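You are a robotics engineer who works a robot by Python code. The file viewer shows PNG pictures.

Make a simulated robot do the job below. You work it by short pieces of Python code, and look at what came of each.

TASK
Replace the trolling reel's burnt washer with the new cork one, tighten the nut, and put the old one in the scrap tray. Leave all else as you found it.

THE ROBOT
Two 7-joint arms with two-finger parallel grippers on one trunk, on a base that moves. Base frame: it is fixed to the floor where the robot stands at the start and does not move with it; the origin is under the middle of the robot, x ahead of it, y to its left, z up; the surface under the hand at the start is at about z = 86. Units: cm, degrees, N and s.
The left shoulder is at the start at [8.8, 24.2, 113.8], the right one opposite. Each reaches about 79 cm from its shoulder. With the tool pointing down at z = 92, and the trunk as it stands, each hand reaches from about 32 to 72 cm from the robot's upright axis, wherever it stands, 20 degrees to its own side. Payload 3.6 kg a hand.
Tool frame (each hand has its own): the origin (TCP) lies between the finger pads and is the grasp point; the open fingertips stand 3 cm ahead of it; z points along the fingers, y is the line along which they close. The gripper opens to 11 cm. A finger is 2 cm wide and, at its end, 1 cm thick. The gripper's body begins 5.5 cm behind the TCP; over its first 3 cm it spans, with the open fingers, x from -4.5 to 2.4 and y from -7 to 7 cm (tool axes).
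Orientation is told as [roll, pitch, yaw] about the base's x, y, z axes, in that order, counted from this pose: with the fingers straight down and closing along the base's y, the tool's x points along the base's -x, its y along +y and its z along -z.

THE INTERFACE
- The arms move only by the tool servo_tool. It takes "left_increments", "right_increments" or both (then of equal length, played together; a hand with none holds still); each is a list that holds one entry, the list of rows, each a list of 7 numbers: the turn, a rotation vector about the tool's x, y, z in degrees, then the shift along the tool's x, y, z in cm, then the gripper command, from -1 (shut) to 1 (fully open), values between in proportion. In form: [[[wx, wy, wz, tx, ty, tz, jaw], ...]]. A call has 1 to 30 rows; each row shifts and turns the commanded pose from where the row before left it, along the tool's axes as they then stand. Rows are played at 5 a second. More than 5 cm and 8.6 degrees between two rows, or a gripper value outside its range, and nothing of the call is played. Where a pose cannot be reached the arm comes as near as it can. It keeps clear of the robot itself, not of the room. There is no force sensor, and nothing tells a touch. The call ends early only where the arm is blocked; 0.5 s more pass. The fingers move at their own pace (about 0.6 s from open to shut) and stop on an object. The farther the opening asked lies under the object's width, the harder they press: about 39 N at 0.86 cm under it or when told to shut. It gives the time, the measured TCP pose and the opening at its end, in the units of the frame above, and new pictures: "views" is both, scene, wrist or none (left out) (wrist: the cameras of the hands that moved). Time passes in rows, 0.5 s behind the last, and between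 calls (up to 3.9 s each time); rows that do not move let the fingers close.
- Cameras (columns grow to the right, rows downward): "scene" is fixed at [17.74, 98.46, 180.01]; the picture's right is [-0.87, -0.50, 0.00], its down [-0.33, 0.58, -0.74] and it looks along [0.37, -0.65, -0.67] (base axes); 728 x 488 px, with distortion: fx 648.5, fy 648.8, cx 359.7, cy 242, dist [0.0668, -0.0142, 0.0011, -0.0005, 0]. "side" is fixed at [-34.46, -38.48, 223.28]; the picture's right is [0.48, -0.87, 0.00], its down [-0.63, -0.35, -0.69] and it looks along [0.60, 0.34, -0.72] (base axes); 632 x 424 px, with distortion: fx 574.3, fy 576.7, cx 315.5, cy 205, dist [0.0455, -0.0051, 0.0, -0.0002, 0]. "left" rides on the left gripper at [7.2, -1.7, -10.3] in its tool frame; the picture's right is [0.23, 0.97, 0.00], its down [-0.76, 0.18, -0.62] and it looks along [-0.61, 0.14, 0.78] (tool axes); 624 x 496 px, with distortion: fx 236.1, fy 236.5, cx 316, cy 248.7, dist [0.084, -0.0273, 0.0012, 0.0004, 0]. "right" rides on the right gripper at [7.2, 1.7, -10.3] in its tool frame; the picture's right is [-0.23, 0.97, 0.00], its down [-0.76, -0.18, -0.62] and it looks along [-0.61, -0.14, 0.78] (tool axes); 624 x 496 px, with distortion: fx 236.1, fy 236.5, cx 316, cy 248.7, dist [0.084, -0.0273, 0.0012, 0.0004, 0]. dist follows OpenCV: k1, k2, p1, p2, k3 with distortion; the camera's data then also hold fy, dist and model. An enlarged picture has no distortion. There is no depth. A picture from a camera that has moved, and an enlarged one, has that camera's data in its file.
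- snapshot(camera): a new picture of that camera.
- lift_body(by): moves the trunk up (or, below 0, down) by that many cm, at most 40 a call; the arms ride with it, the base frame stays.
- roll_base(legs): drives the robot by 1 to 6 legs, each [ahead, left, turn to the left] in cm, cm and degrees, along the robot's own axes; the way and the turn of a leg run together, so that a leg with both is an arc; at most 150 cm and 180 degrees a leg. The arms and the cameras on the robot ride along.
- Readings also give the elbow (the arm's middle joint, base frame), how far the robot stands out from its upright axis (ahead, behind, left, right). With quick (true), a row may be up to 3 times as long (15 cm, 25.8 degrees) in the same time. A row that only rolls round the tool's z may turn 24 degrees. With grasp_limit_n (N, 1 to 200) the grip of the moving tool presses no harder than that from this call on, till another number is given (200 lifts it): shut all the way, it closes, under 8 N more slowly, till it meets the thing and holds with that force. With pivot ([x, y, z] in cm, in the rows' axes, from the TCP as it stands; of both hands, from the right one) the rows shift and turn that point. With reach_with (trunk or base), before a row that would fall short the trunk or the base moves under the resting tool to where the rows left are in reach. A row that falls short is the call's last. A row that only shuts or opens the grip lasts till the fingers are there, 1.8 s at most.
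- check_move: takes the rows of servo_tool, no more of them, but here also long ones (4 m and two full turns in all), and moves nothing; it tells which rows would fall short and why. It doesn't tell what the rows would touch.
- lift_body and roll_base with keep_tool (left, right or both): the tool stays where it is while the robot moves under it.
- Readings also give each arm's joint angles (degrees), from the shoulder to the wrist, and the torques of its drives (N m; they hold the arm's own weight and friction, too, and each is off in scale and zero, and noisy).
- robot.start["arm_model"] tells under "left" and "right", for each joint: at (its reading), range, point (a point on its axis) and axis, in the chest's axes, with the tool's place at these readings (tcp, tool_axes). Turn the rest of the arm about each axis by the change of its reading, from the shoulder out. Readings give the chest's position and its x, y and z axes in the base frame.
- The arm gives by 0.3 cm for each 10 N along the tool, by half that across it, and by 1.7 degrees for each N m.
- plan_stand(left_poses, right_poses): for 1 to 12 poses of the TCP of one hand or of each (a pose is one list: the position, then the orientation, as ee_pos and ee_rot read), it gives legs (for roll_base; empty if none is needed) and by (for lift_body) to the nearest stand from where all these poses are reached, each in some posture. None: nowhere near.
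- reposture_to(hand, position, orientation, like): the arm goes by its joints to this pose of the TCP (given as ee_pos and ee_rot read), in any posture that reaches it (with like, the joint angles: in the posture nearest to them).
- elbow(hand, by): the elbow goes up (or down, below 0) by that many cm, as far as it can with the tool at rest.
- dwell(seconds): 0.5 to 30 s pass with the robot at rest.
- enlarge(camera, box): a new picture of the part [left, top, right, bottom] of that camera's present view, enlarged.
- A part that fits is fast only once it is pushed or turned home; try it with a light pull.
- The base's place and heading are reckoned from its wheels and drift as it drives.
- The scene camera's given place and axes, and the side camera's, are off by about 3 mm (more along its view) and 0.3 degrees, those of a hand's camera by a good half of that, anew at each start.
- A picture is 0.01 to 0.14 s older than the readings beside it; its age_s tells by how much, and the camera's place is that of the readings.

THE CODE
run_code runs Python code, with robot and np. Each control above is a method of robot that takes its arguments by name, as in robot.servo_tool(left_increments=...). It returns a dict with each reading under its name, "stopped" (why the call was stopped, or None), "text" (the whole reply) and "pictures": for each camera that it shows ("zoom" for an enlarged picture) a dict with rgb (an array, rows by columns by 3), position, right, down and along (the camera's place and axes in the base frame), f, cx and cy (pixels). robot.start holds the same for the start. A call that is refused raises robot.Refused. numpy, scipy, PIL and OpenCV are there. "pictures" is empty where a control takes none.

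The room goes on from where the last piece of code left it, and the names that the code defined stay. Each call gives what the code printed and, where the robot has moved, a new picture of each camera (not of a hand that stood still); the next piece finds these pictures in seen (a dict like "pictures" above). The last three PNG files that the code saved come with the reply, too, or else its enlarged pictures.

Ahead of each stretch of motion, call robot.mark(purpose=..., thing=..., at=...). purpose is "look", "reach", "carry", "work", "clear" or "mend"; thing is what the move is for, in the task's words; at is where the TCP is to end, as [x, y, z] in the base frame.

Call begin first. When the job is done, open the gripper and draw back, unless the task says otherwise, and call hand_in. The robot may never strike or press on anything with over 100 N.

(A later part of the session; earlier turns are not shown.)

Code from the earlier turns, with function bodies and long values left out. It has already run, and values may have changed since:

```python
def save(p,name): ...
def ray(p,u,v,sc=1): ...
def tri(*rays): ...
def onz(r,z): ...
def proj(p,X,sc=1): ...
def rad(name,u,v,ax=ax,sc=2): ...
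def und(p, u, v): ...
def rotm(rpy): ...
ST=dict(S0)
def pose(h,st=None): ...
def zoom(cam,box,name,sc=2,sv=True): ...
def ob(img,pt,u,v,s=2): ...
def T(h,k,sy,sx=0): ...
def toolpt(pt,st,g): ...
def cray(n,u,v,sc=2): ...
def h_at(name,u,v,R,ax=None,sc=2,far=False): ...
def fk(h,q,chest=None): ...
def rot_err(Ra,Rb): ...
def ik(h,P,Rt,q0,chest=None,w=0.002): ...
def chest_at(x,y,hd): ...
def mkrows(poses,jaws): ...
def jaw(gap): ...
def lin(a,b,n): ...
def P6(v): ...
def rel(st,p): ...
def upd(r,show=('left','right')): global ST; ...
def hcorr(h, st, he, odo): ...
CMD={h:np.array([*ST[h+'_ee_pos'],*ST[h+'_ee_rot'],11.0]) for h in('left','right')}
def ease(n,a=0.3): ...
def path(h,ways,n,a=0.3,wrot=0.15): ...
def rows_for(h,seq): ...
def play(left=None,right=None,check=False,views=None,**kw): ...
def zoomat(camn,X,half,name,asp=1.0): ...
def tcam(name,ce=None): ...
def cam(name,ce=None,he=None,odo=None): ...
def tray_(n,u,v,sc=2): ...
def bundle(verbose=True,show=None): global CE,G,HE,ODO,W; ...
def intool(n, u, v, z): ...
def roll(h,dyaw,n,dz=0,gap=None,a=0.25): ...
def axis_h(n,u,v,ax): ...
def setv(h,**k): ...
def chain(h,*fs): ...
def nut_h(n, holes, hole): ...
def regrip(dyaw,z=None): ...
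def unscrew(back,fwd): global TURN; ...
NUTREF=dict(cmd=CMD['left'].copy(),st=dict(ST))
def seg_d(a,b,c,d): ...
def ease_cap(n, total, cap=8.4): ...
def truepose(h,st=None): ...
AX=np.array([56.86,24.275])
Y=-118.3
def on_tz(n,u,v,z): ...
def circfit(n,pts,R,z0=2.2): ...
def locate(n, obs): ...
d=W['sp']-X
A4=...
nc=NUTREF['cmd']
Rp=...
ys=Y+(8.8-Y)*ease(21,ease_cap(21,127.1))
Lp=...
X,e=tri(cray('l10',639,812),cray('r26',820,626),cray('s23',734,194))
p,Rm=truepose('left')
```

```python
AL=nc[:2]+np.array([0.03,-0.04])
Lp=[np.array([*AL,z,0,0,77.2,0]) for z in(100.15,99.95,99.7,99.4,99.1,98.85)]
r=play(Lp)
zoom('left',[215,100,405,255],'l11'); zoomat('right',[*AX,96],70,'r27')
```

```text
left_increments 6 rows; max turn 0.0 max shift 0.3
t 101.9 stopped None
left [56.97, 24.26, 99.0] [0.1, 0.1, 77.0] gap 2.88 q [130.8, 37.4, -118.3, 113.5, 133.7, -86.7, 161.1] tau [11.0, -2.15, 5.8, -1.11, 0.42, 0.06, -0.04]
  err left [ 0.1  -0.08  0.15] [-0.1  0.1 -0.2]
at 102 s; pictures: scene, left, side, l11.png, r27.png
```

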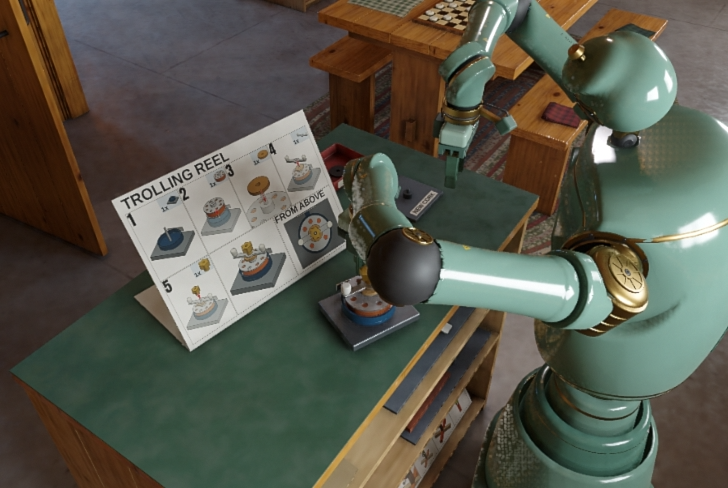

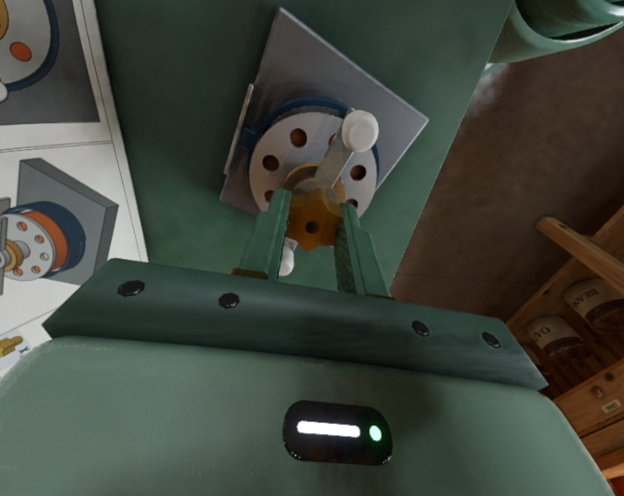

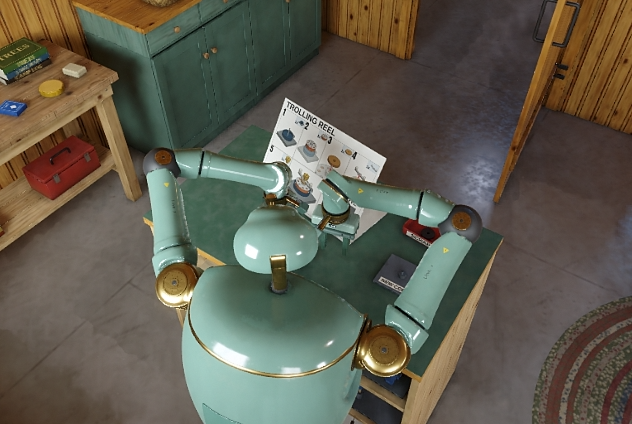

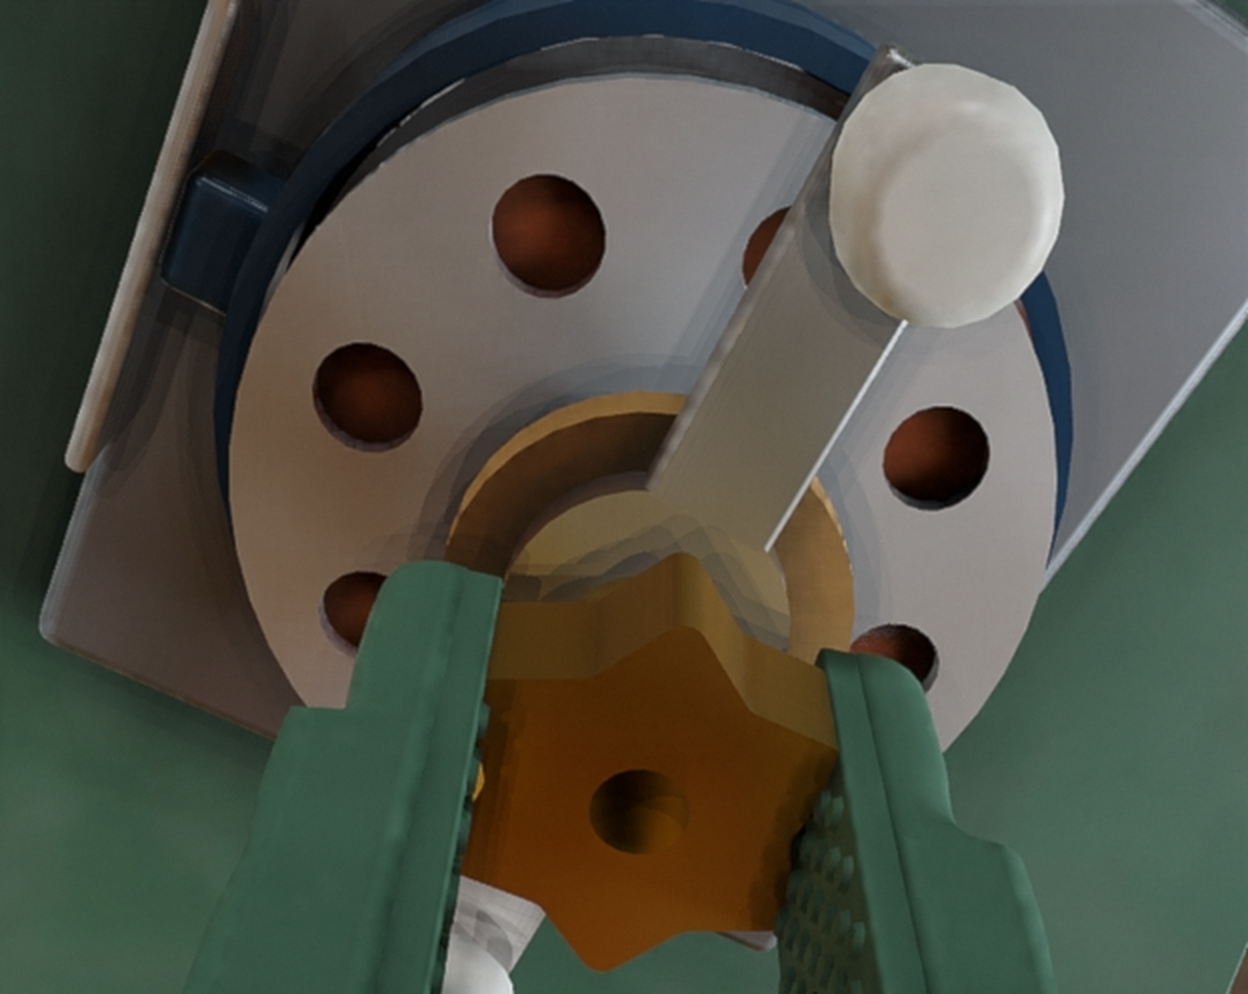

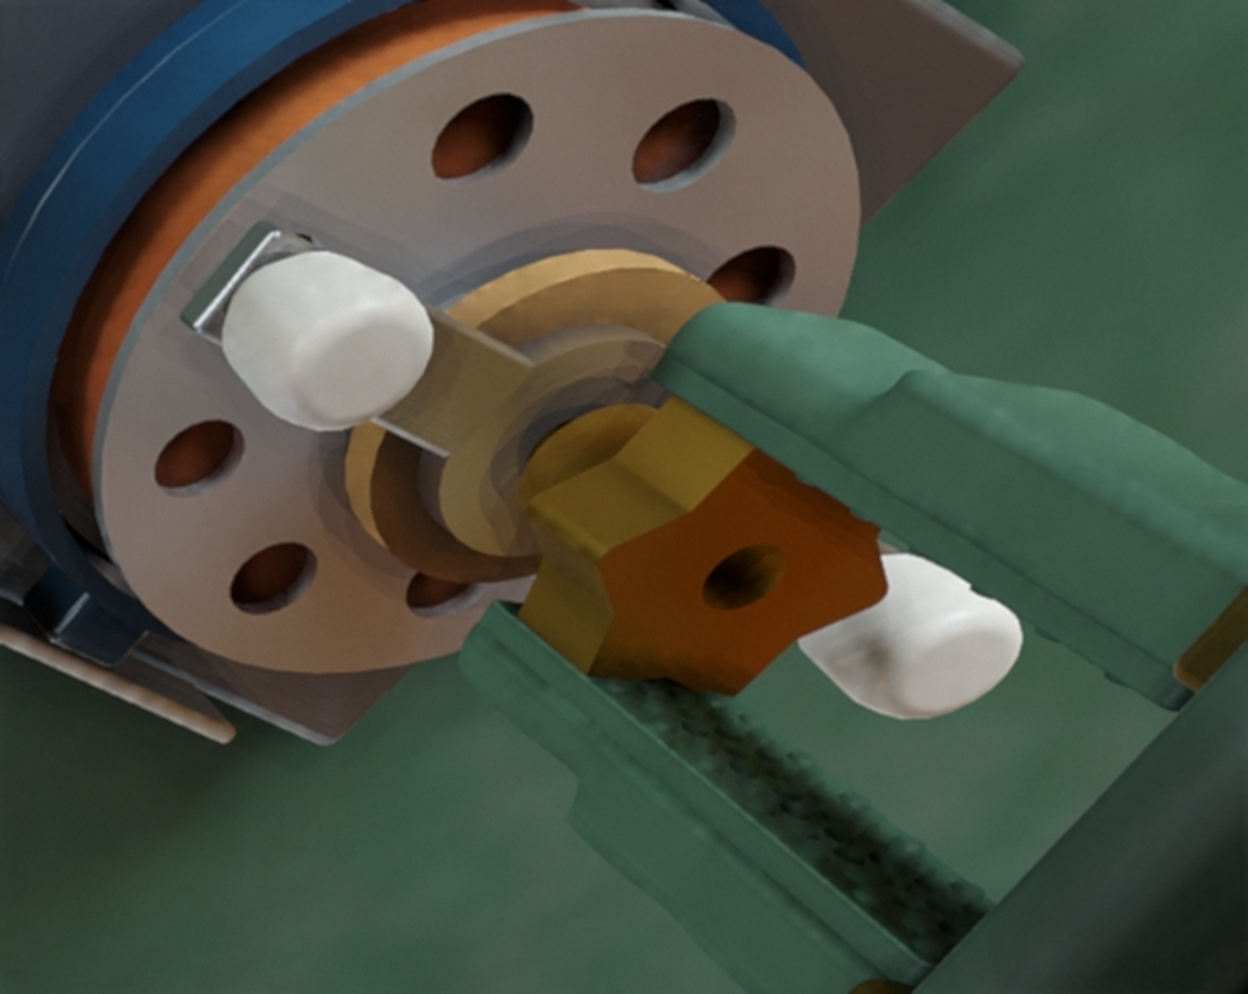

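```python
AX=np.array([56.875,24.29])
RH=dict(h2=(482,137),h1=(684,145),h7=(199,458),h8=(274,577))
print(nut_h('r27',RH,(743,577)))
robot.mark(purpose='work',thing='nut of the trolling reel (screw on)',at=[*AL,98.5])
r=play(chain('left',lambda:[setv('left',z=98.78)],lambda:roll('left',-345,18,a=0.18),lambda:[setv('left',z=99.2)]))
TIN=345
zoomat('right',[*AX,96],70,'r28'); zoom('left',[215,100,405,255],'l12')
```

```text
(array([56.888, 24.281, 97.899]), np.float64(0.015))
left_increments 20 rows; max turn 22.0 max shift 0.42
t 106.2 stopped None
left [56.9, 24.31, 98.91] [0.2, 0.0, 92.1] gap 2.88 q [84.7, 37.6, -61.8, 113.8, 142.9, -145.2, -146.8] tau [15.35, 1.24, 8.45, 1.36, 0.18, -0.04, -0.08]
  err left [ 0.03 -0.03 -0.29] [-0.   0.2 -0.1]
at 106 s; pictures: scene, left, side, r28.png, l12.png
```

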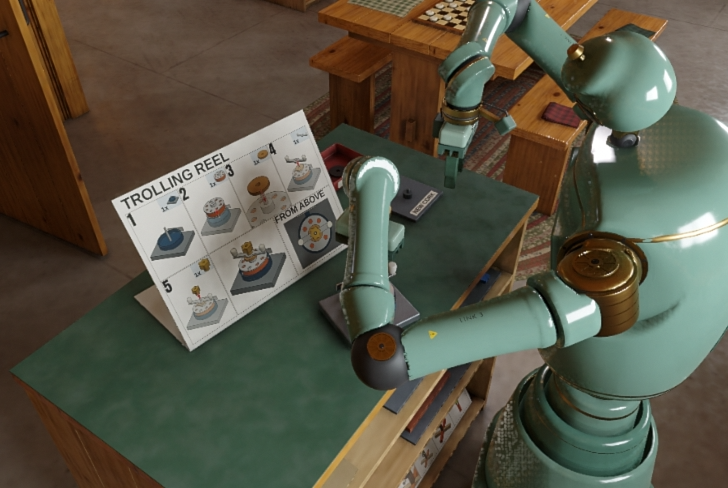

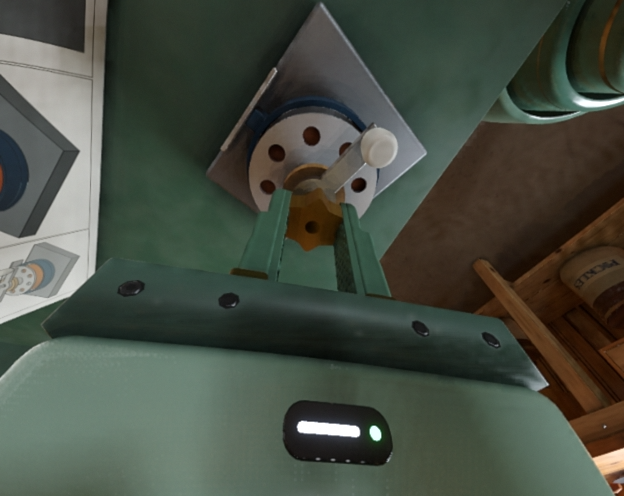

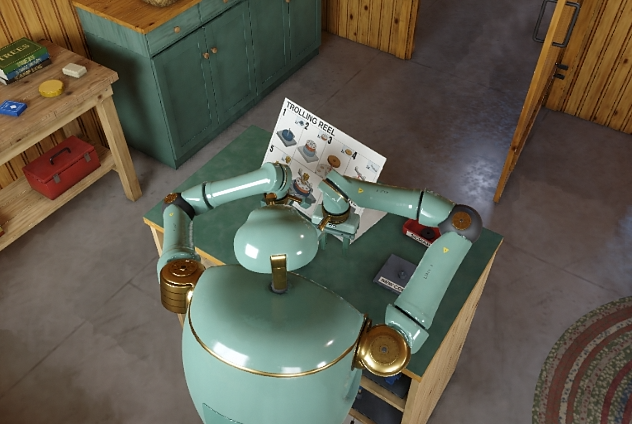

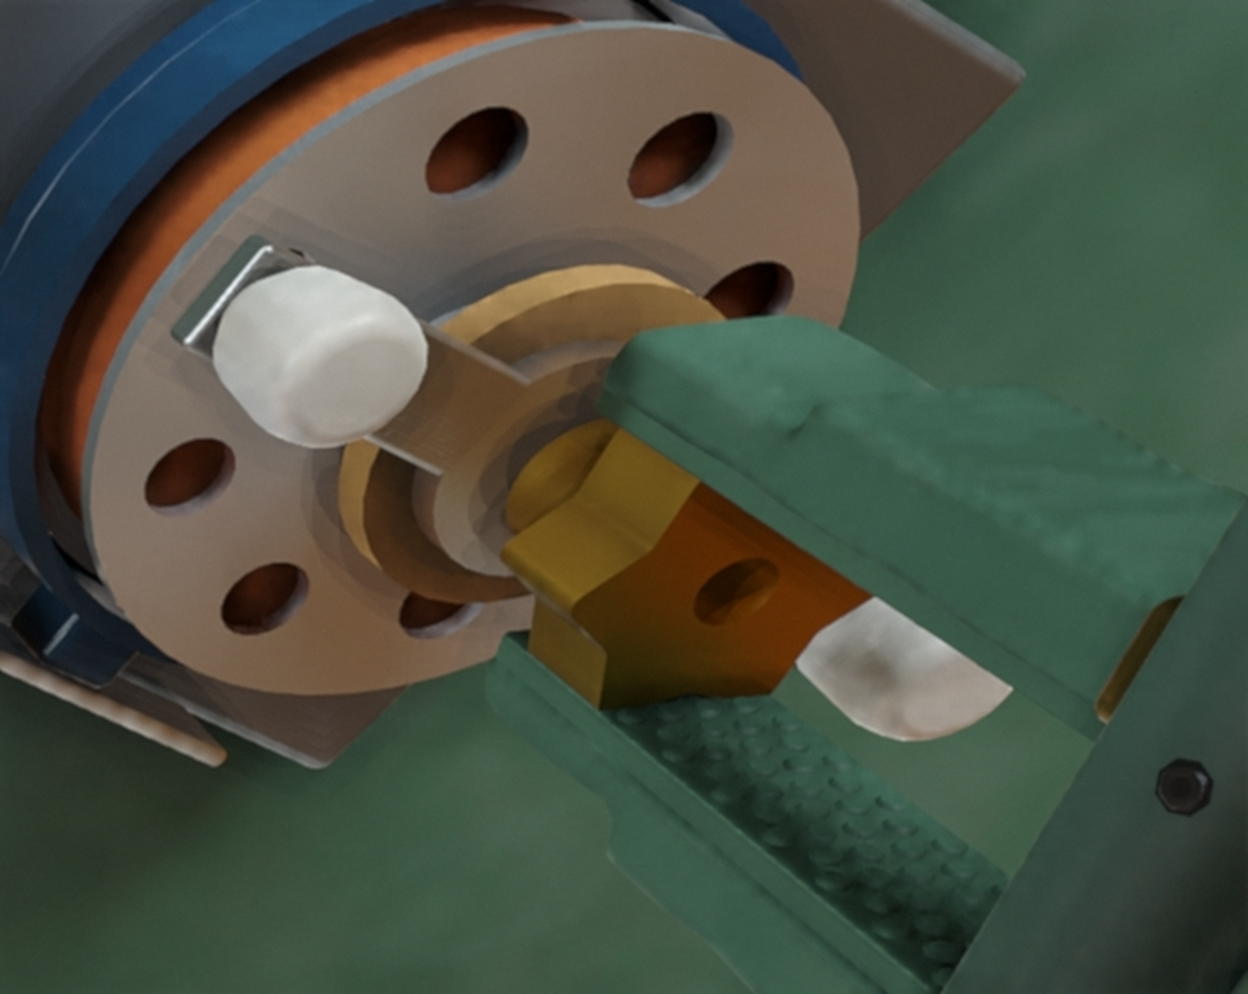

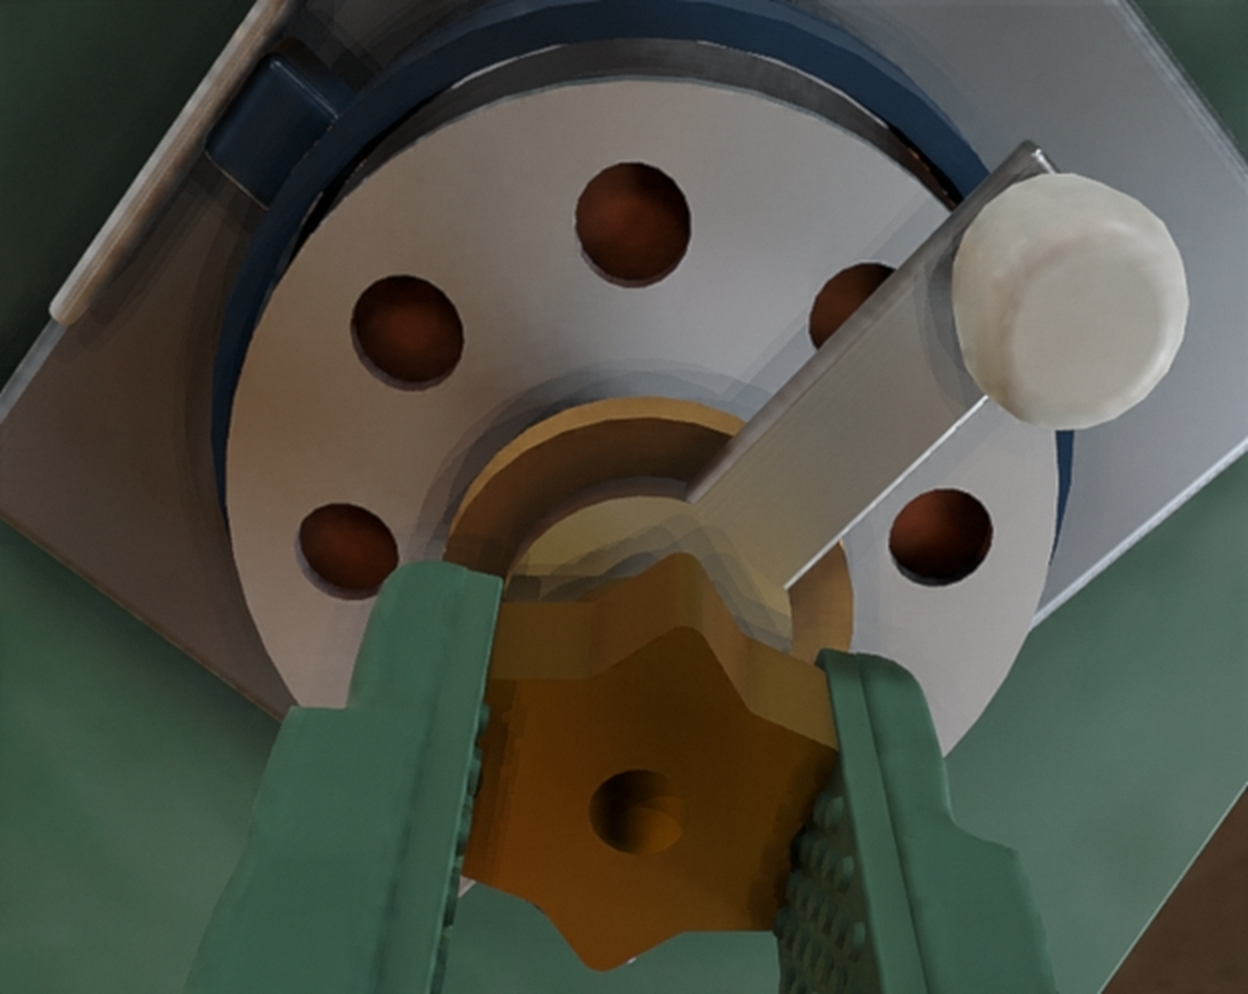

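```python
print(nut_h('r28',dict(h2=(477,153),h1=(680,159),h7=(190,476),h8=(264,598)),(736,591)))
def screw(back,fwd):
    global TIN
    z=99.0-0.125*TIN/360
    r=play(regrip(back,z))
    if not(r and not r['stopped'] and abs(ST['left_finger_gap']-2.86)<0.12): return 'bad'
    r=play(roll('left',-fwd,int(np.ceil(fwd/20.5)),a=0.15))
    if not r or r['stopped']: return 'bad'
    TIN+=fwd; return 'ok'
s=screw(300,315); print(s,TIN)
if s=='ok': s=screw(360,360); print(s,TIN)
zoomat('right',[*AX,96],70,'r29'); zoom('left',[215,100,405,255],'l13')
```

```text
(array([56.885, 24.283, 97.777]), np.float64(0.012))
left_increments 18 rows; max turn 22.4 max shift 0.32
t 110.5 stopped None
left [56.91, 24.31, 98.86] [0.0, 0.1, 32.1] gap 2.88 q [133.6, 35.9, -122.4, 113.4, 134.4, -82.9, 113.5] tau [11.93, -1.63, 6.08, -1.81, 0.28, -0.13, -0.05]
  err left [ 0.04 -0.03 -0.02] [-0.1  0.1 -0.1]
left_increments 16 rows; max turn 22.1 max shift 0.0
t 114.6 stopped None
left [56.9, 24.33, 98.72] [0.0, 0.2, 77.0] gap 2.88 q [83.7, 37.0, -60.3, 113.7, 144.5, -147.9, -159.6] tau [16.84, 0.71, 8.74, 1.19, 0.11, 0.22, 0.08]
  err left [ 0.03 -0.01 -0.16] [-0.2  0.  -0.2]
ok 660
left_increments 21 rows; max turn 22.4 max shift 0.11
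t 119.3 stopped None
left [56.98, 24.28, 98.96] [0.2, 0.2, 77.2] gap 2.88 q [140.9, 31.3, -131.9, 113.3, 137.5, -73.8, 151.7] tau [12.77, -1.9, 5.92, -1.8, 0.21, 0.11, 0.05]
  err left [ 0.11 -0.06  0.19] [-0.2  0.2 -0. ]
left_increments 18 rows; max turn 22.4 max shift 0.0
t 123.4 stopped None
left [56.98, 24.33, 98.95] [0.1, 0.0, 77.2] gap 2.88 q [83.7, 37.0, -60.9, 113.5, 143.5, -146.9, -160.5] tau [14.39, 0.27, 7.29, 1.0, 0.2, 0.27, 0.08]
  err left [ 0.11 -0.01  0.18] [0.  0.1 0. ]
ok 1020
at 123 s; pictures: scene, left, side, r29.png, l13.png
```

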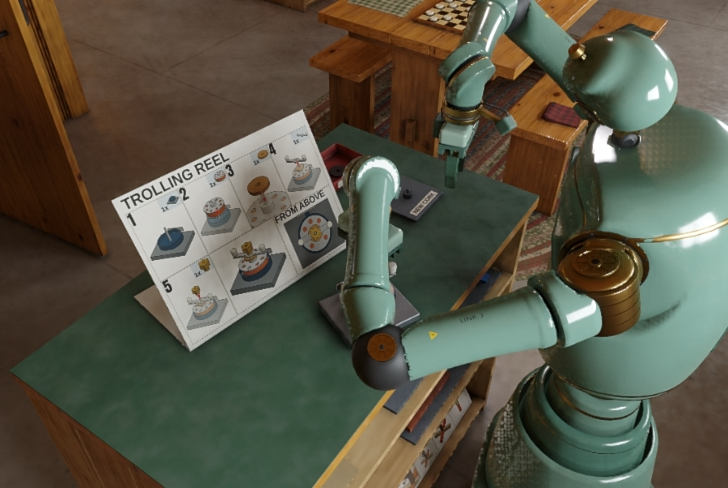

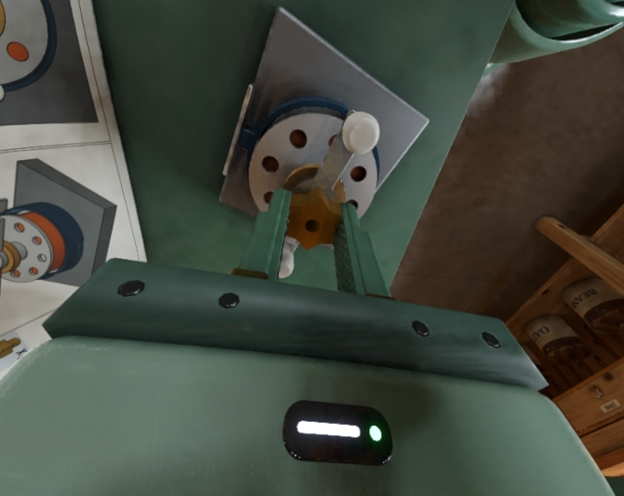

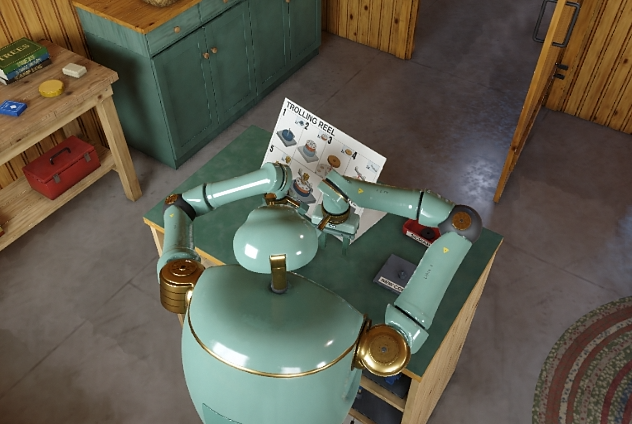

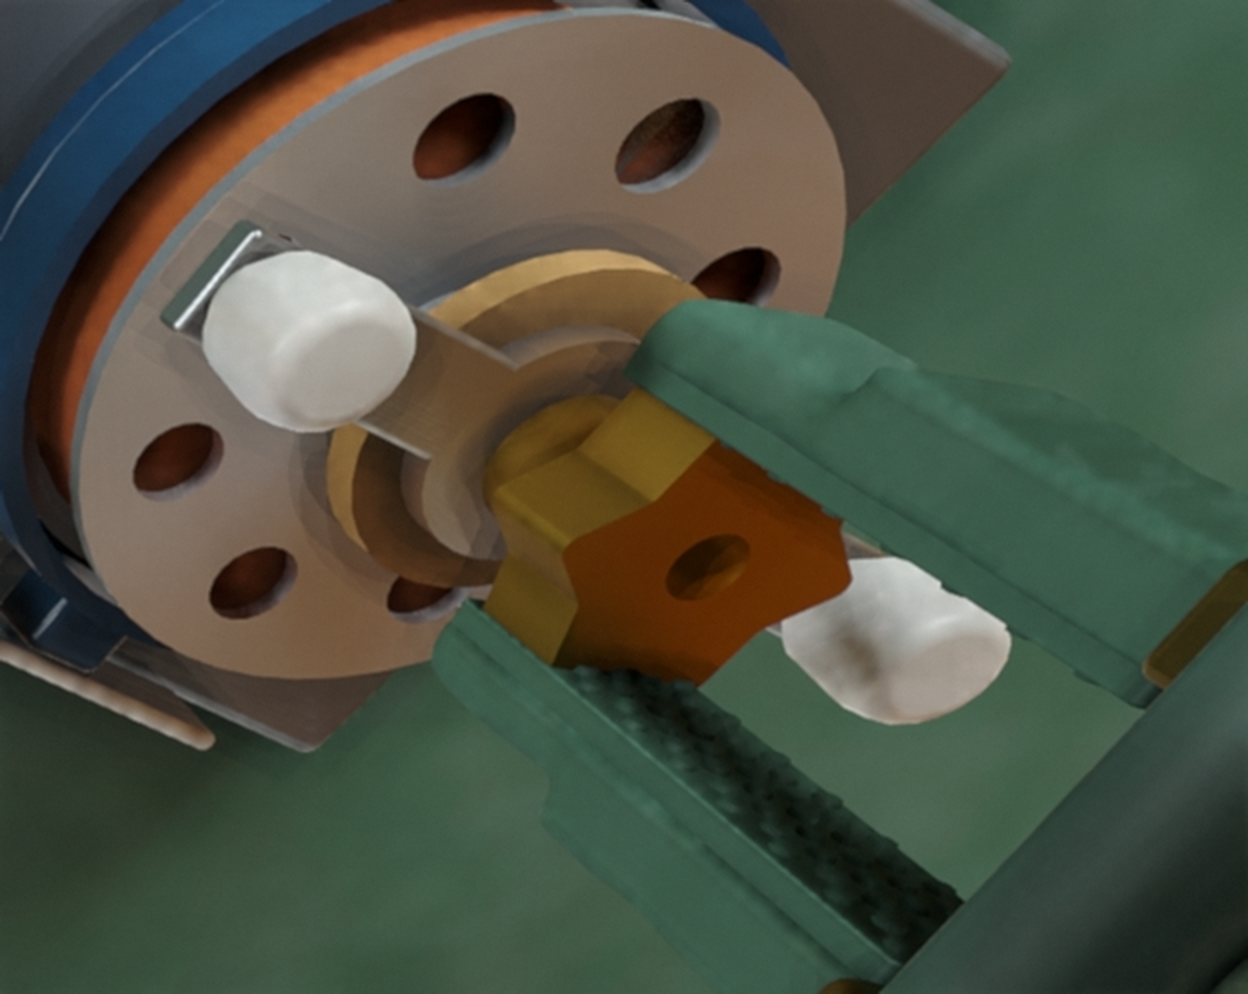

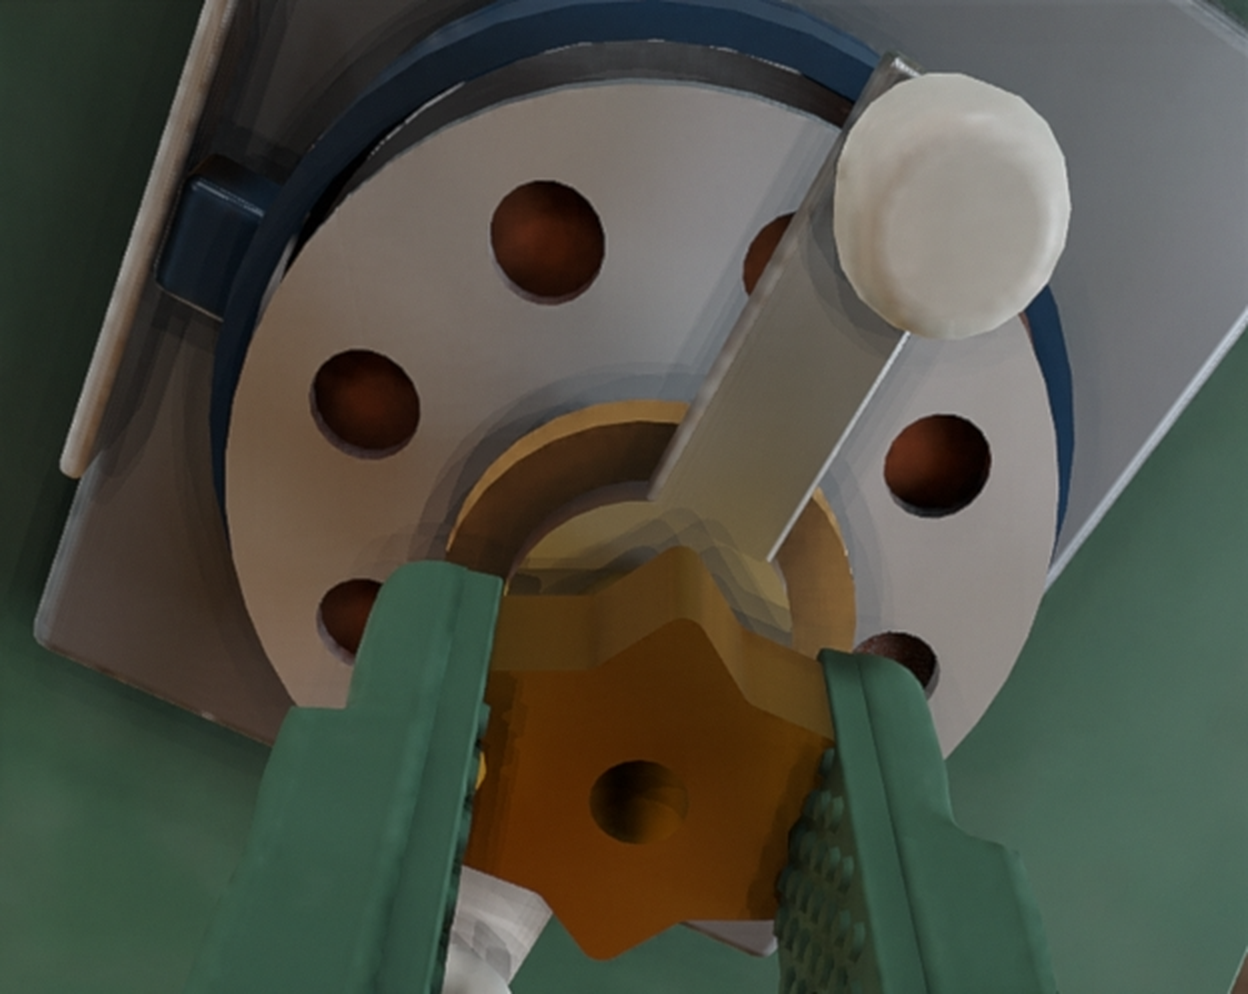

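```python
print(nut_h('r29',dict(h2=(464,139),h1=(667,145),h7=(178,461),h8=(253,582)),(708,567)))
r=play(regrip(360,98.5))
if r and not r['stopped'] and abs(ST['left_finger_gap']-2.86)<0.12:
    r=play(roll('left',-300,15,a=0.15)); TIN+=300
zoomat('right',[*AX,96],70,'r30'); zoom('left',[215,100,405,255],'l14')
```

```text
(array([56.893, 24.278, 97.541]), np.float64(0.022))
left_increments 21 rows; max turn 22.4 max shift 0.27
t 129.1 stopped None
left [56.94, 24.29, 98.55] [0.0, 0.0, 77.4] gap 2.88 q [139.0, 32.0, -130.5, 113.5, 135.7, -74.7, 153.5] tau [11.89, -2.04, 6.14, -2.24, 0.28, 0.17, -0.05]
  err left [ 0.07 -0.05  0.05] [0.  0.  0.2]
left_increments 15 rows; max turn 22.4 max shift 0.0
t 132.5 stopped None
left [56.87, 24.23, 98.61] [0.1, 0.0, 136.9] gap 2.88 q [91.9, 40.2, -72.2, 113.5, 135.7, -130.4, -112.5] tau [13.76, 1.18, 7.78, 0.99, 0.26, -0.14, -0.06]
  err left [ 0.   -0.11  0.11] [-0.1  0.1 -0.3]
at 132 s; pictures: scene, left, side, r30.png, l14.png
```

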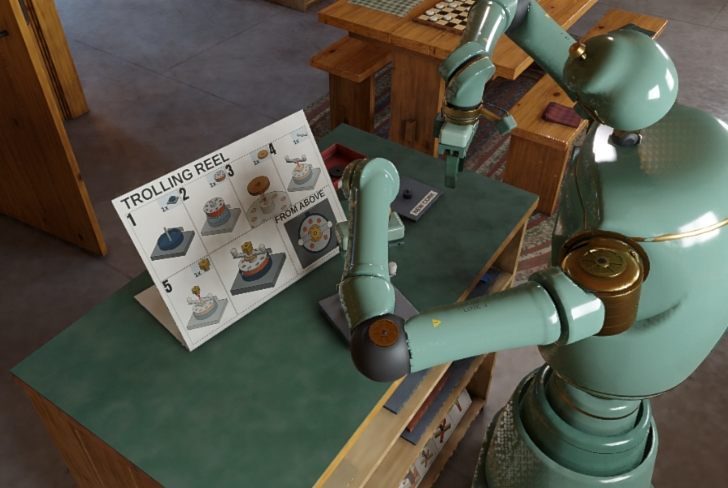

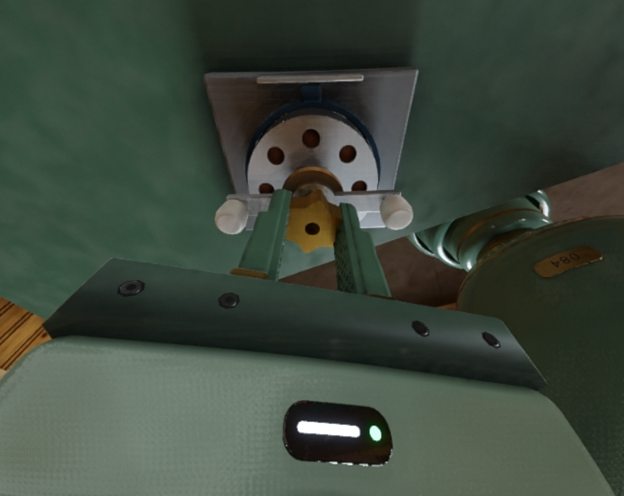

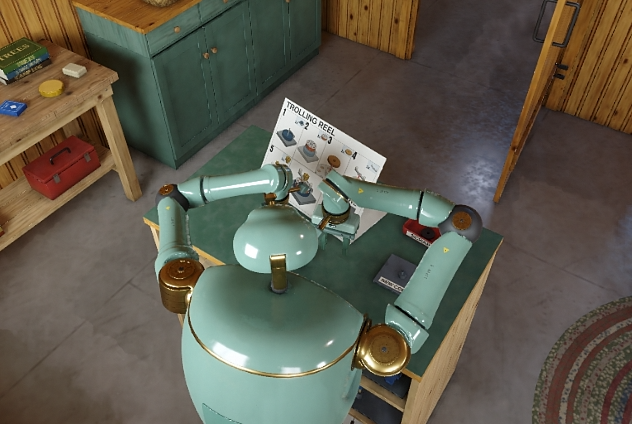

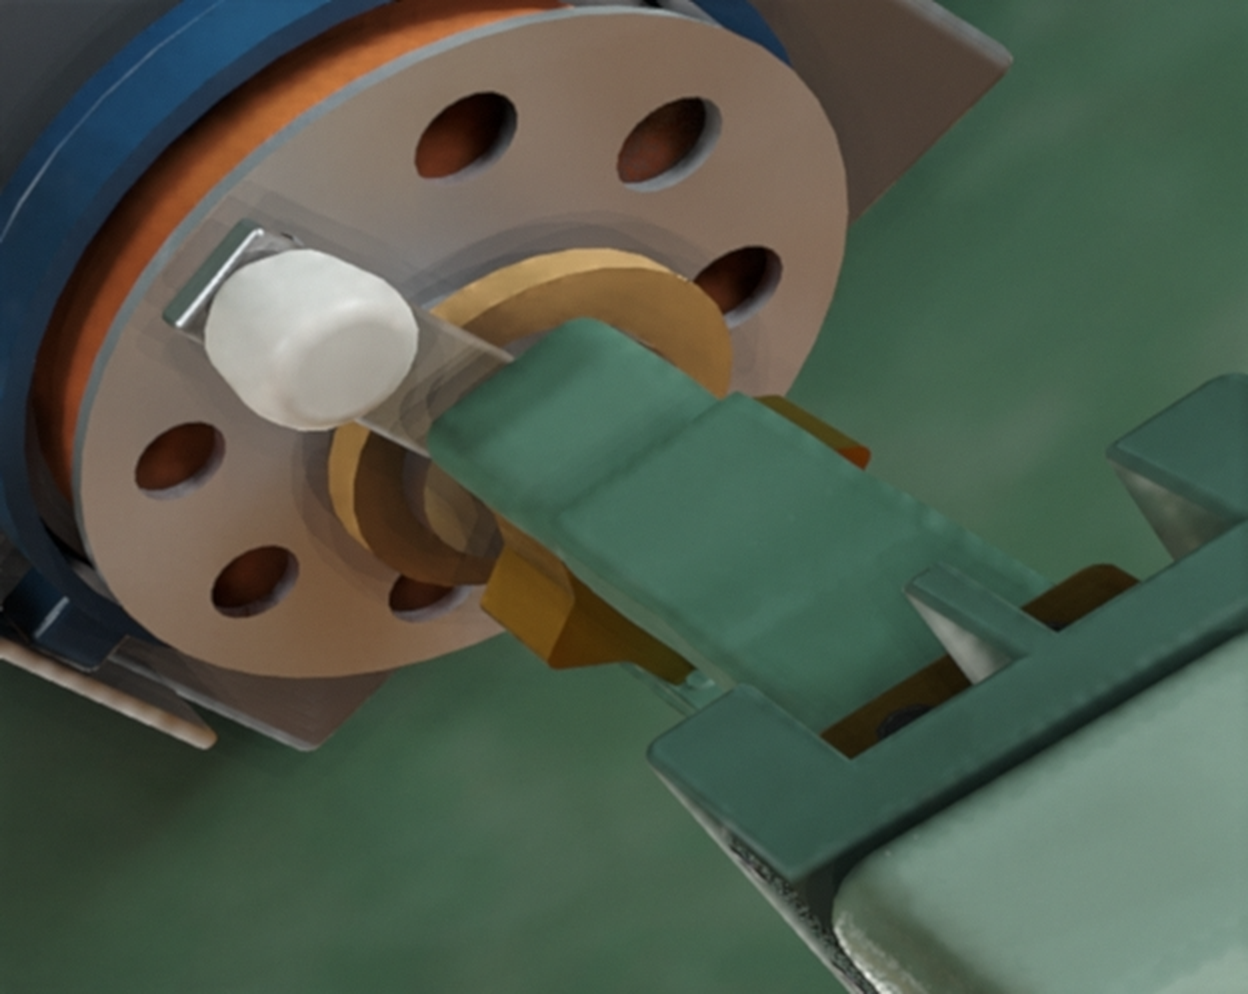

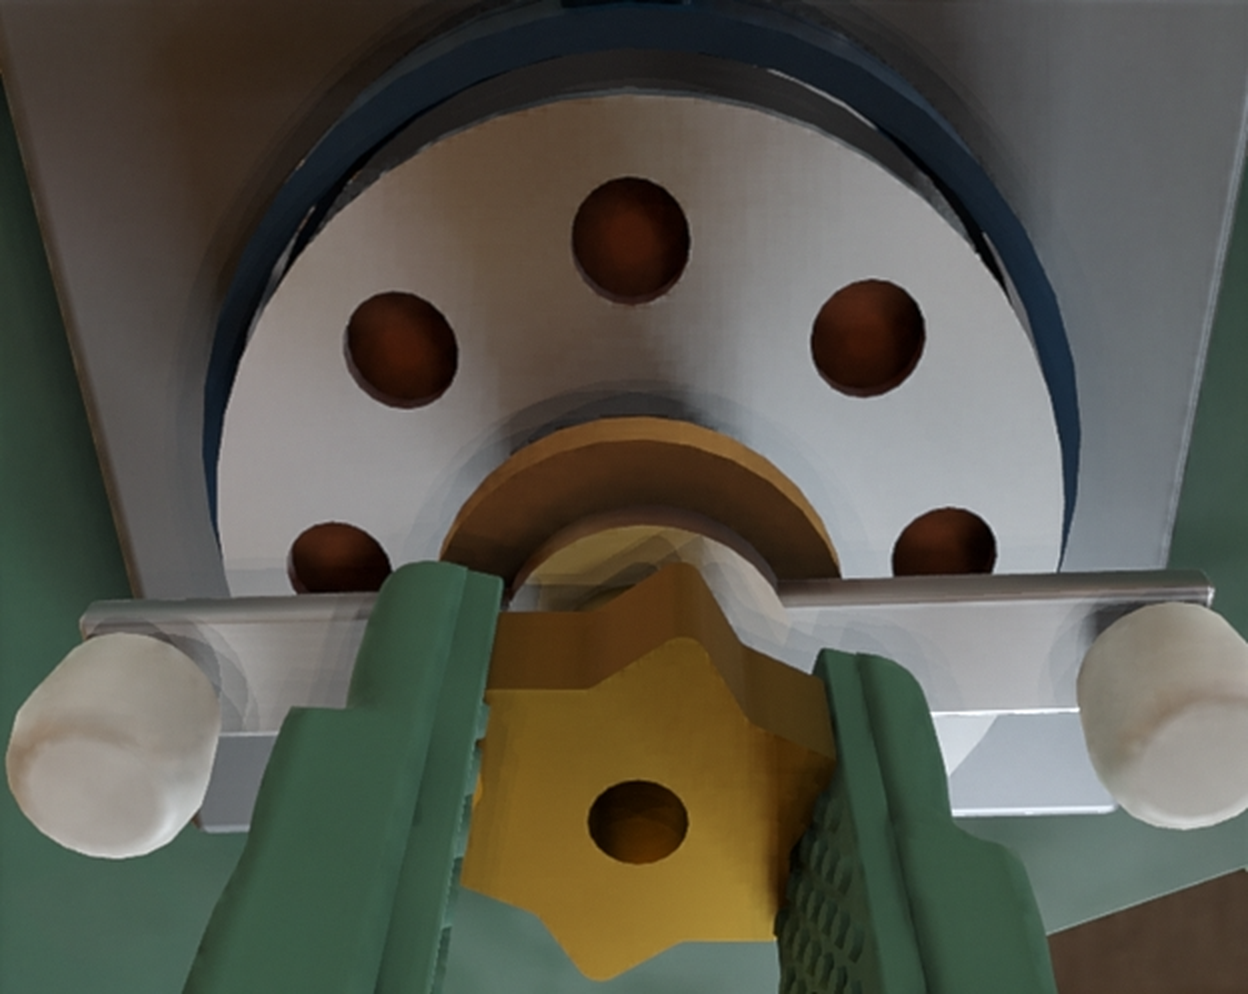

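```python
def yawerr(): return ((ST['left_ee_rot'][2]-CMD['left'][5]+180)%360)-180
def tight(): return abs(ST['left_joint torques'][6])>0.25 or ST['left_finger_gap']>2.96 or abs(yawerr())>0.9
robot.mark(purpose='work',thing='nut of the trolling reel (tighten)',at=[*AL,98.5])
for k in range(3):
    r=play(roll('left',-20,2))
    if not r: break
    TIN+=20
    if r['stopped'] or tight(): break
print(TIN,tight())
zoomat('right',[*AX,96],70,'r31'); zoom('left',[215,100,405,255],'l15')
```

```text
left_increments 2 rows; max turn 10.0 max shift 0.0
t 133.3 stopped None
left [56.86, 24.22, 98.6] [0.0, 0.1, 117.3] gap 2.88 q [89.1, 39.3, -68.7, 113.5, 137.2, -134.8, -129.2] tau [13.58, 1.36, 7.79, 1.09, 0.14, -0.01, -0.08]
  err left [-0.01 -0.12  0.1 ] [-0.1 -0.   0.1]
left_increments 2 rows; max turn 10.0 max shift 0.0
t 134.1 stopped None
left [56.84, 24.21, 98.6] [0.1, -0.1, 97.1] gap 2.88 q [85.7, 38.0, -64.1, 113.6, 140.1, -141.4, -144.9] tau [13.63, 0.09, 7.58, 0.78, 0.23, 0.08, -0.03]
  err left [-0.03 -0.13  0.1 ] [ 0.1  0.1 -0.1]
left_increments 2 rows; max turn 10.0 max shift 0.0
t 135.4 stopped None
left [56.83, 24.21, 98.59] [0.1, 0.0, 77.0] gap 2.88 q [83.1, 37.0, -60.8, 113.7, 142.7, -146.7, -160.8] tau [16.9, 0.71, 9.03, 1.56, 0.07, 0.3, 0.08]
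  err left [-0.04 -0.13  0.09] [ 0.   0.1 -0.2]
1380 False
at 135 s; pictures: scene, left, side, r31.png, l15.png
```

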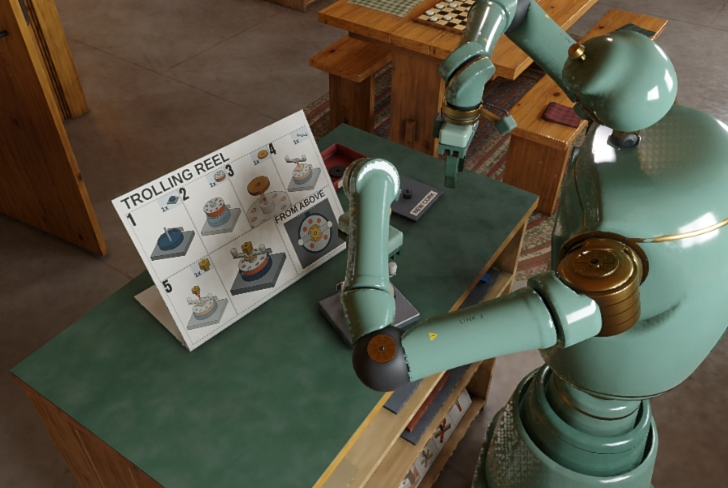

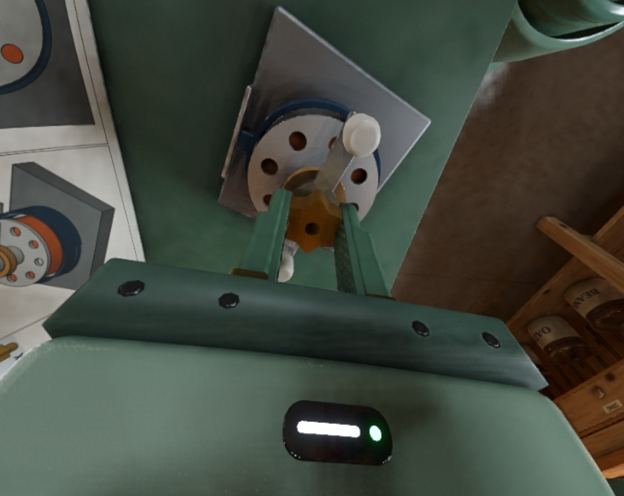

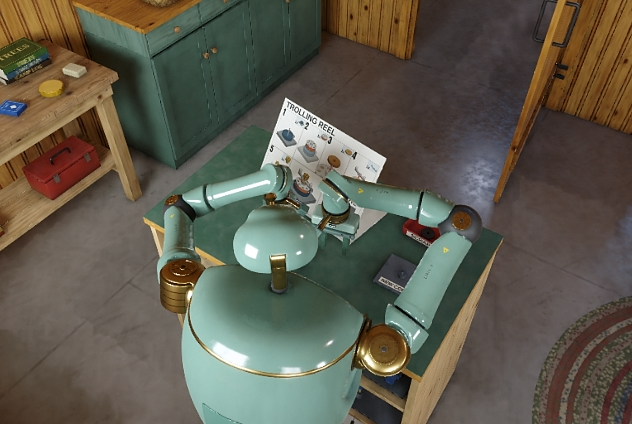

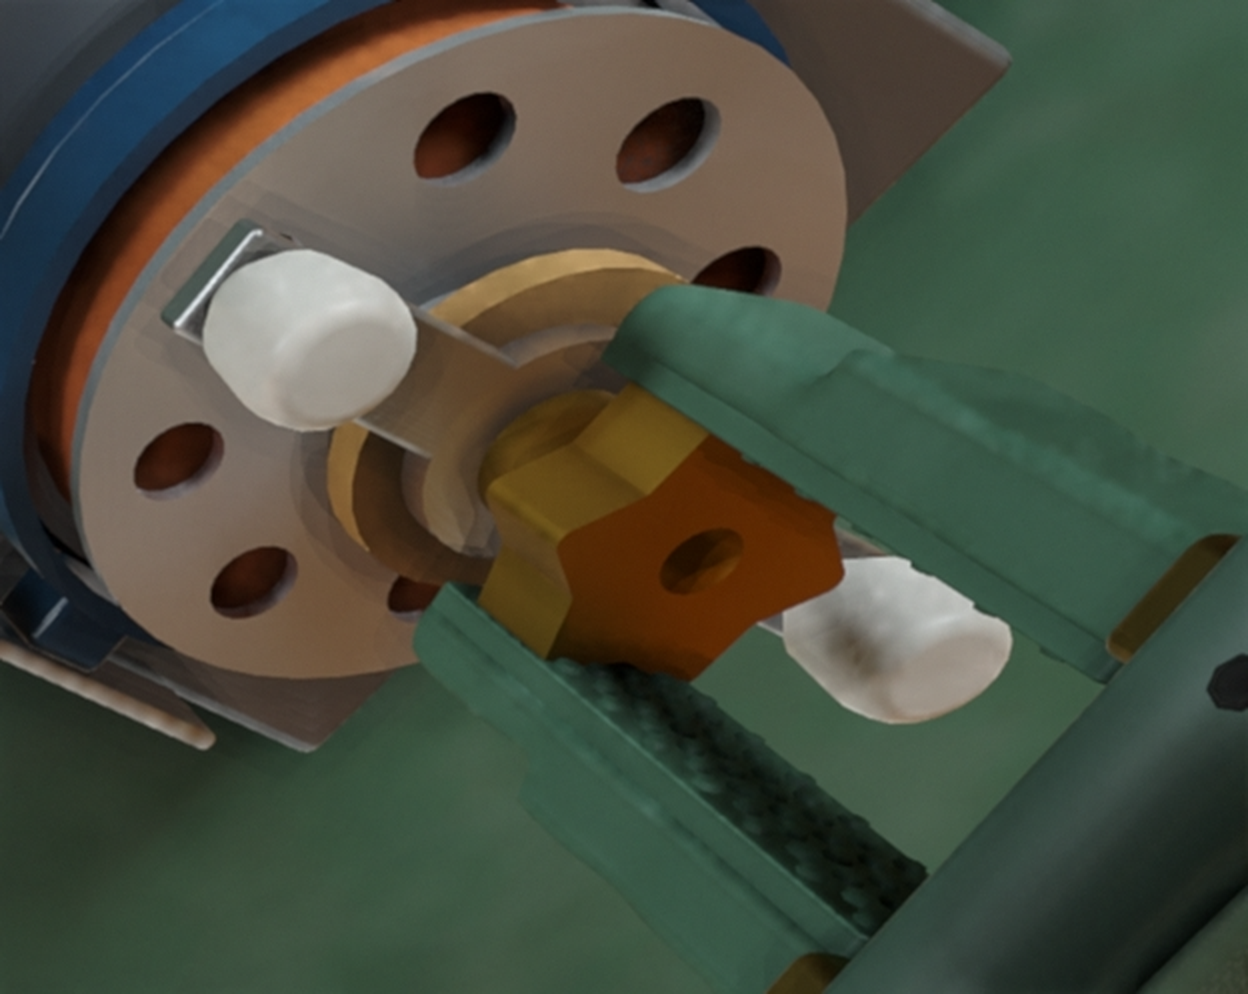

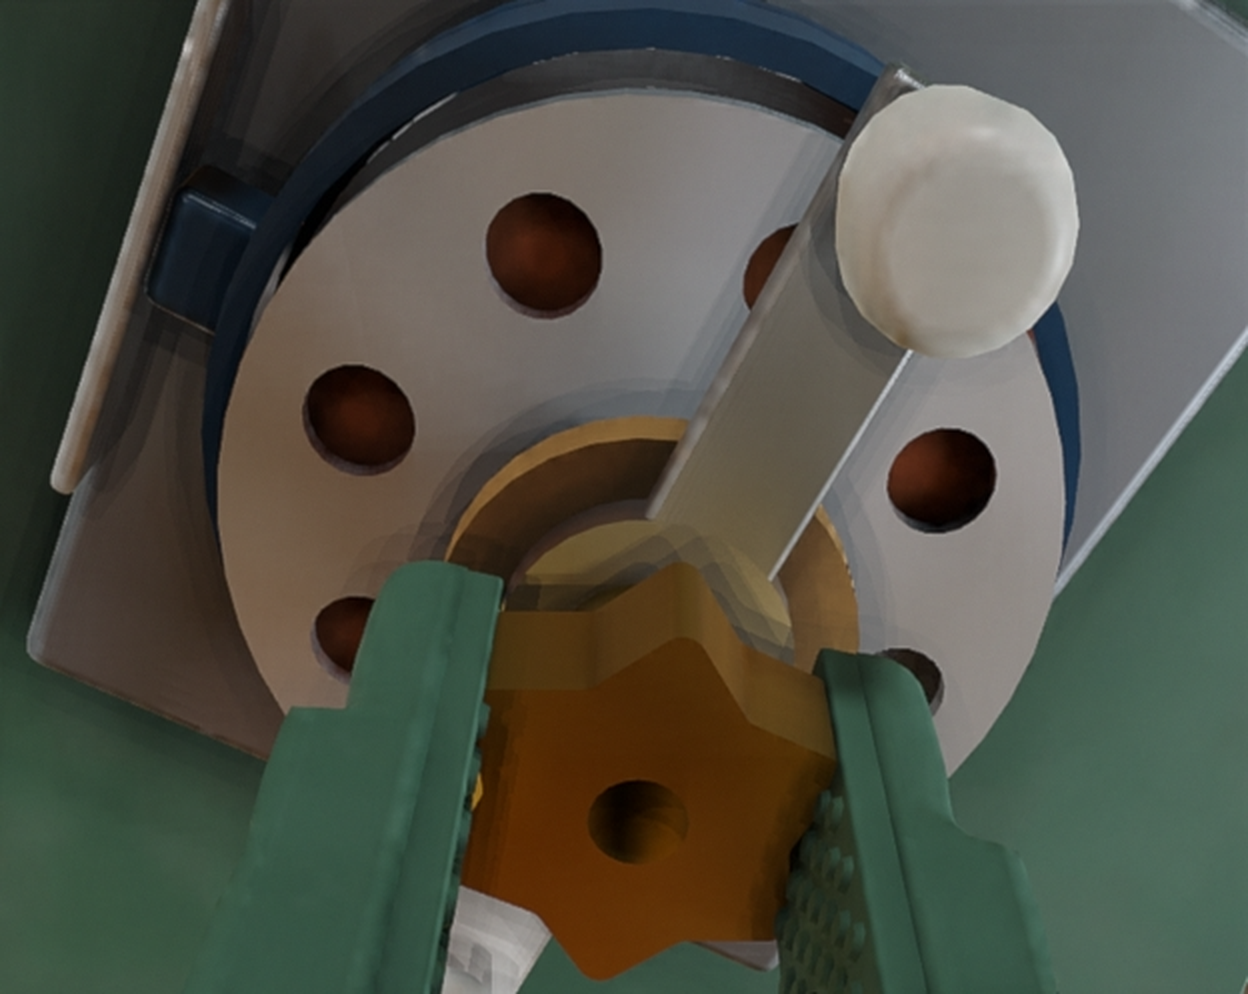

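```python
print(nut_h('r31',dict(h2=(464,139),h1=(668,144),h7=(178,460),h8=(253,581)),(702,562)))
r=play(regrip(180,98.42))
if r and not r['stopped'] and abs(ST['left_finger_gap']-2.86)<0.12:
    for k in range(8):
        r=play(roll('left',-20,2))
        if not r: break
        TIN+=20
        if r['stopped'] or tight(): break
print(TIN,tight())
zoomat('right',[*AX,96],70,'r32'); zoom('left',[215,100,405,255],'l16')
```

```text
(array([56.902, 24.272, 97.428]), np.float64(0.032))
left_increments 12 rows; max turn 22.4 max shift 0.08
t 139.5 stopped None
left [56.83, 24.22, 98.64] [-0.2, 0.0, -102.8] gap 2.88 q [111.8, 41.6, -95.8, 113.6, 132.0, -106.9, -6.1] tau [12.33, -1.39, 7.03, -0.53, 0.22, 0.2, -0.02]
  err left [-0.04 -0.12  0.22] [0.  0.2 0. ]
left_increments 2 rows; max turn 10.0 max shift 0.0
t 140.3 stopped None
left [56.82, 24.23, 98.63] [-0.2, 0.0, -123.0] gap 2.88 q [108.6, 41.8, -92.0, 113.5, 132.3, -110.5, -24.3] tau [12.92, -0.88, 7.63, -1.11, -0.21, -0.04, -0.03]
  err left [-0.05 -0.11  0.21] [ 0.1  0.2 -0.2]
left_increments 2 rows; max turn 10.0 max shift 0.0
t 141.0 stopped None
left [56.82, 24.2, 98.52] [-0.1, 0.0, -143.1] gap 2.88 q [105.5, 41.8, -88.2, 113.6, 132.7, -114.1, -42.2] tau [13.48, -0.71, 7.19, -0.6, -0.31, -0.16, 0.0]
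  err left [-0.05 -0.14  0.1 ] [ 0.1  0.1 -0.3]
left_increments 2 rows; max turn 10.0 max shift 0.0
t 141.8 stopped None
left [56.81, 24.21, 98.52] [-0.1, 0.0, -162.9] gap 2.88 q [102.5, 41.7, -84.5, 113.7, 133.1, -117.7, -59.8] tau [12.51, -0.98, 7.24, -0.1, 0.27, 0.05, -0.11]
  err left [-0.06 -0.13  0.1 ] [ 0.1  0.  -0.1]
left_increments 2 rows; max turn 10.0 max shift 0.0
t 142.5 stopped None
left [56.81, 24.23, 98.51] [-0.2, -0.1, 177.8] gap 2.88 q [99.5, 41.4, -80.9, 113.8, 133.8, -121.4, -76.9] tau [12.46, -1.09, 7.34, 0.49, 0.27, 0.07, -0.36]
  err left [-0.06 -0.11  0.09] [0.2 0.1 0.6]
1460 True
at 142 s; pictures: scene, left, side, r32.png, l16.png
```

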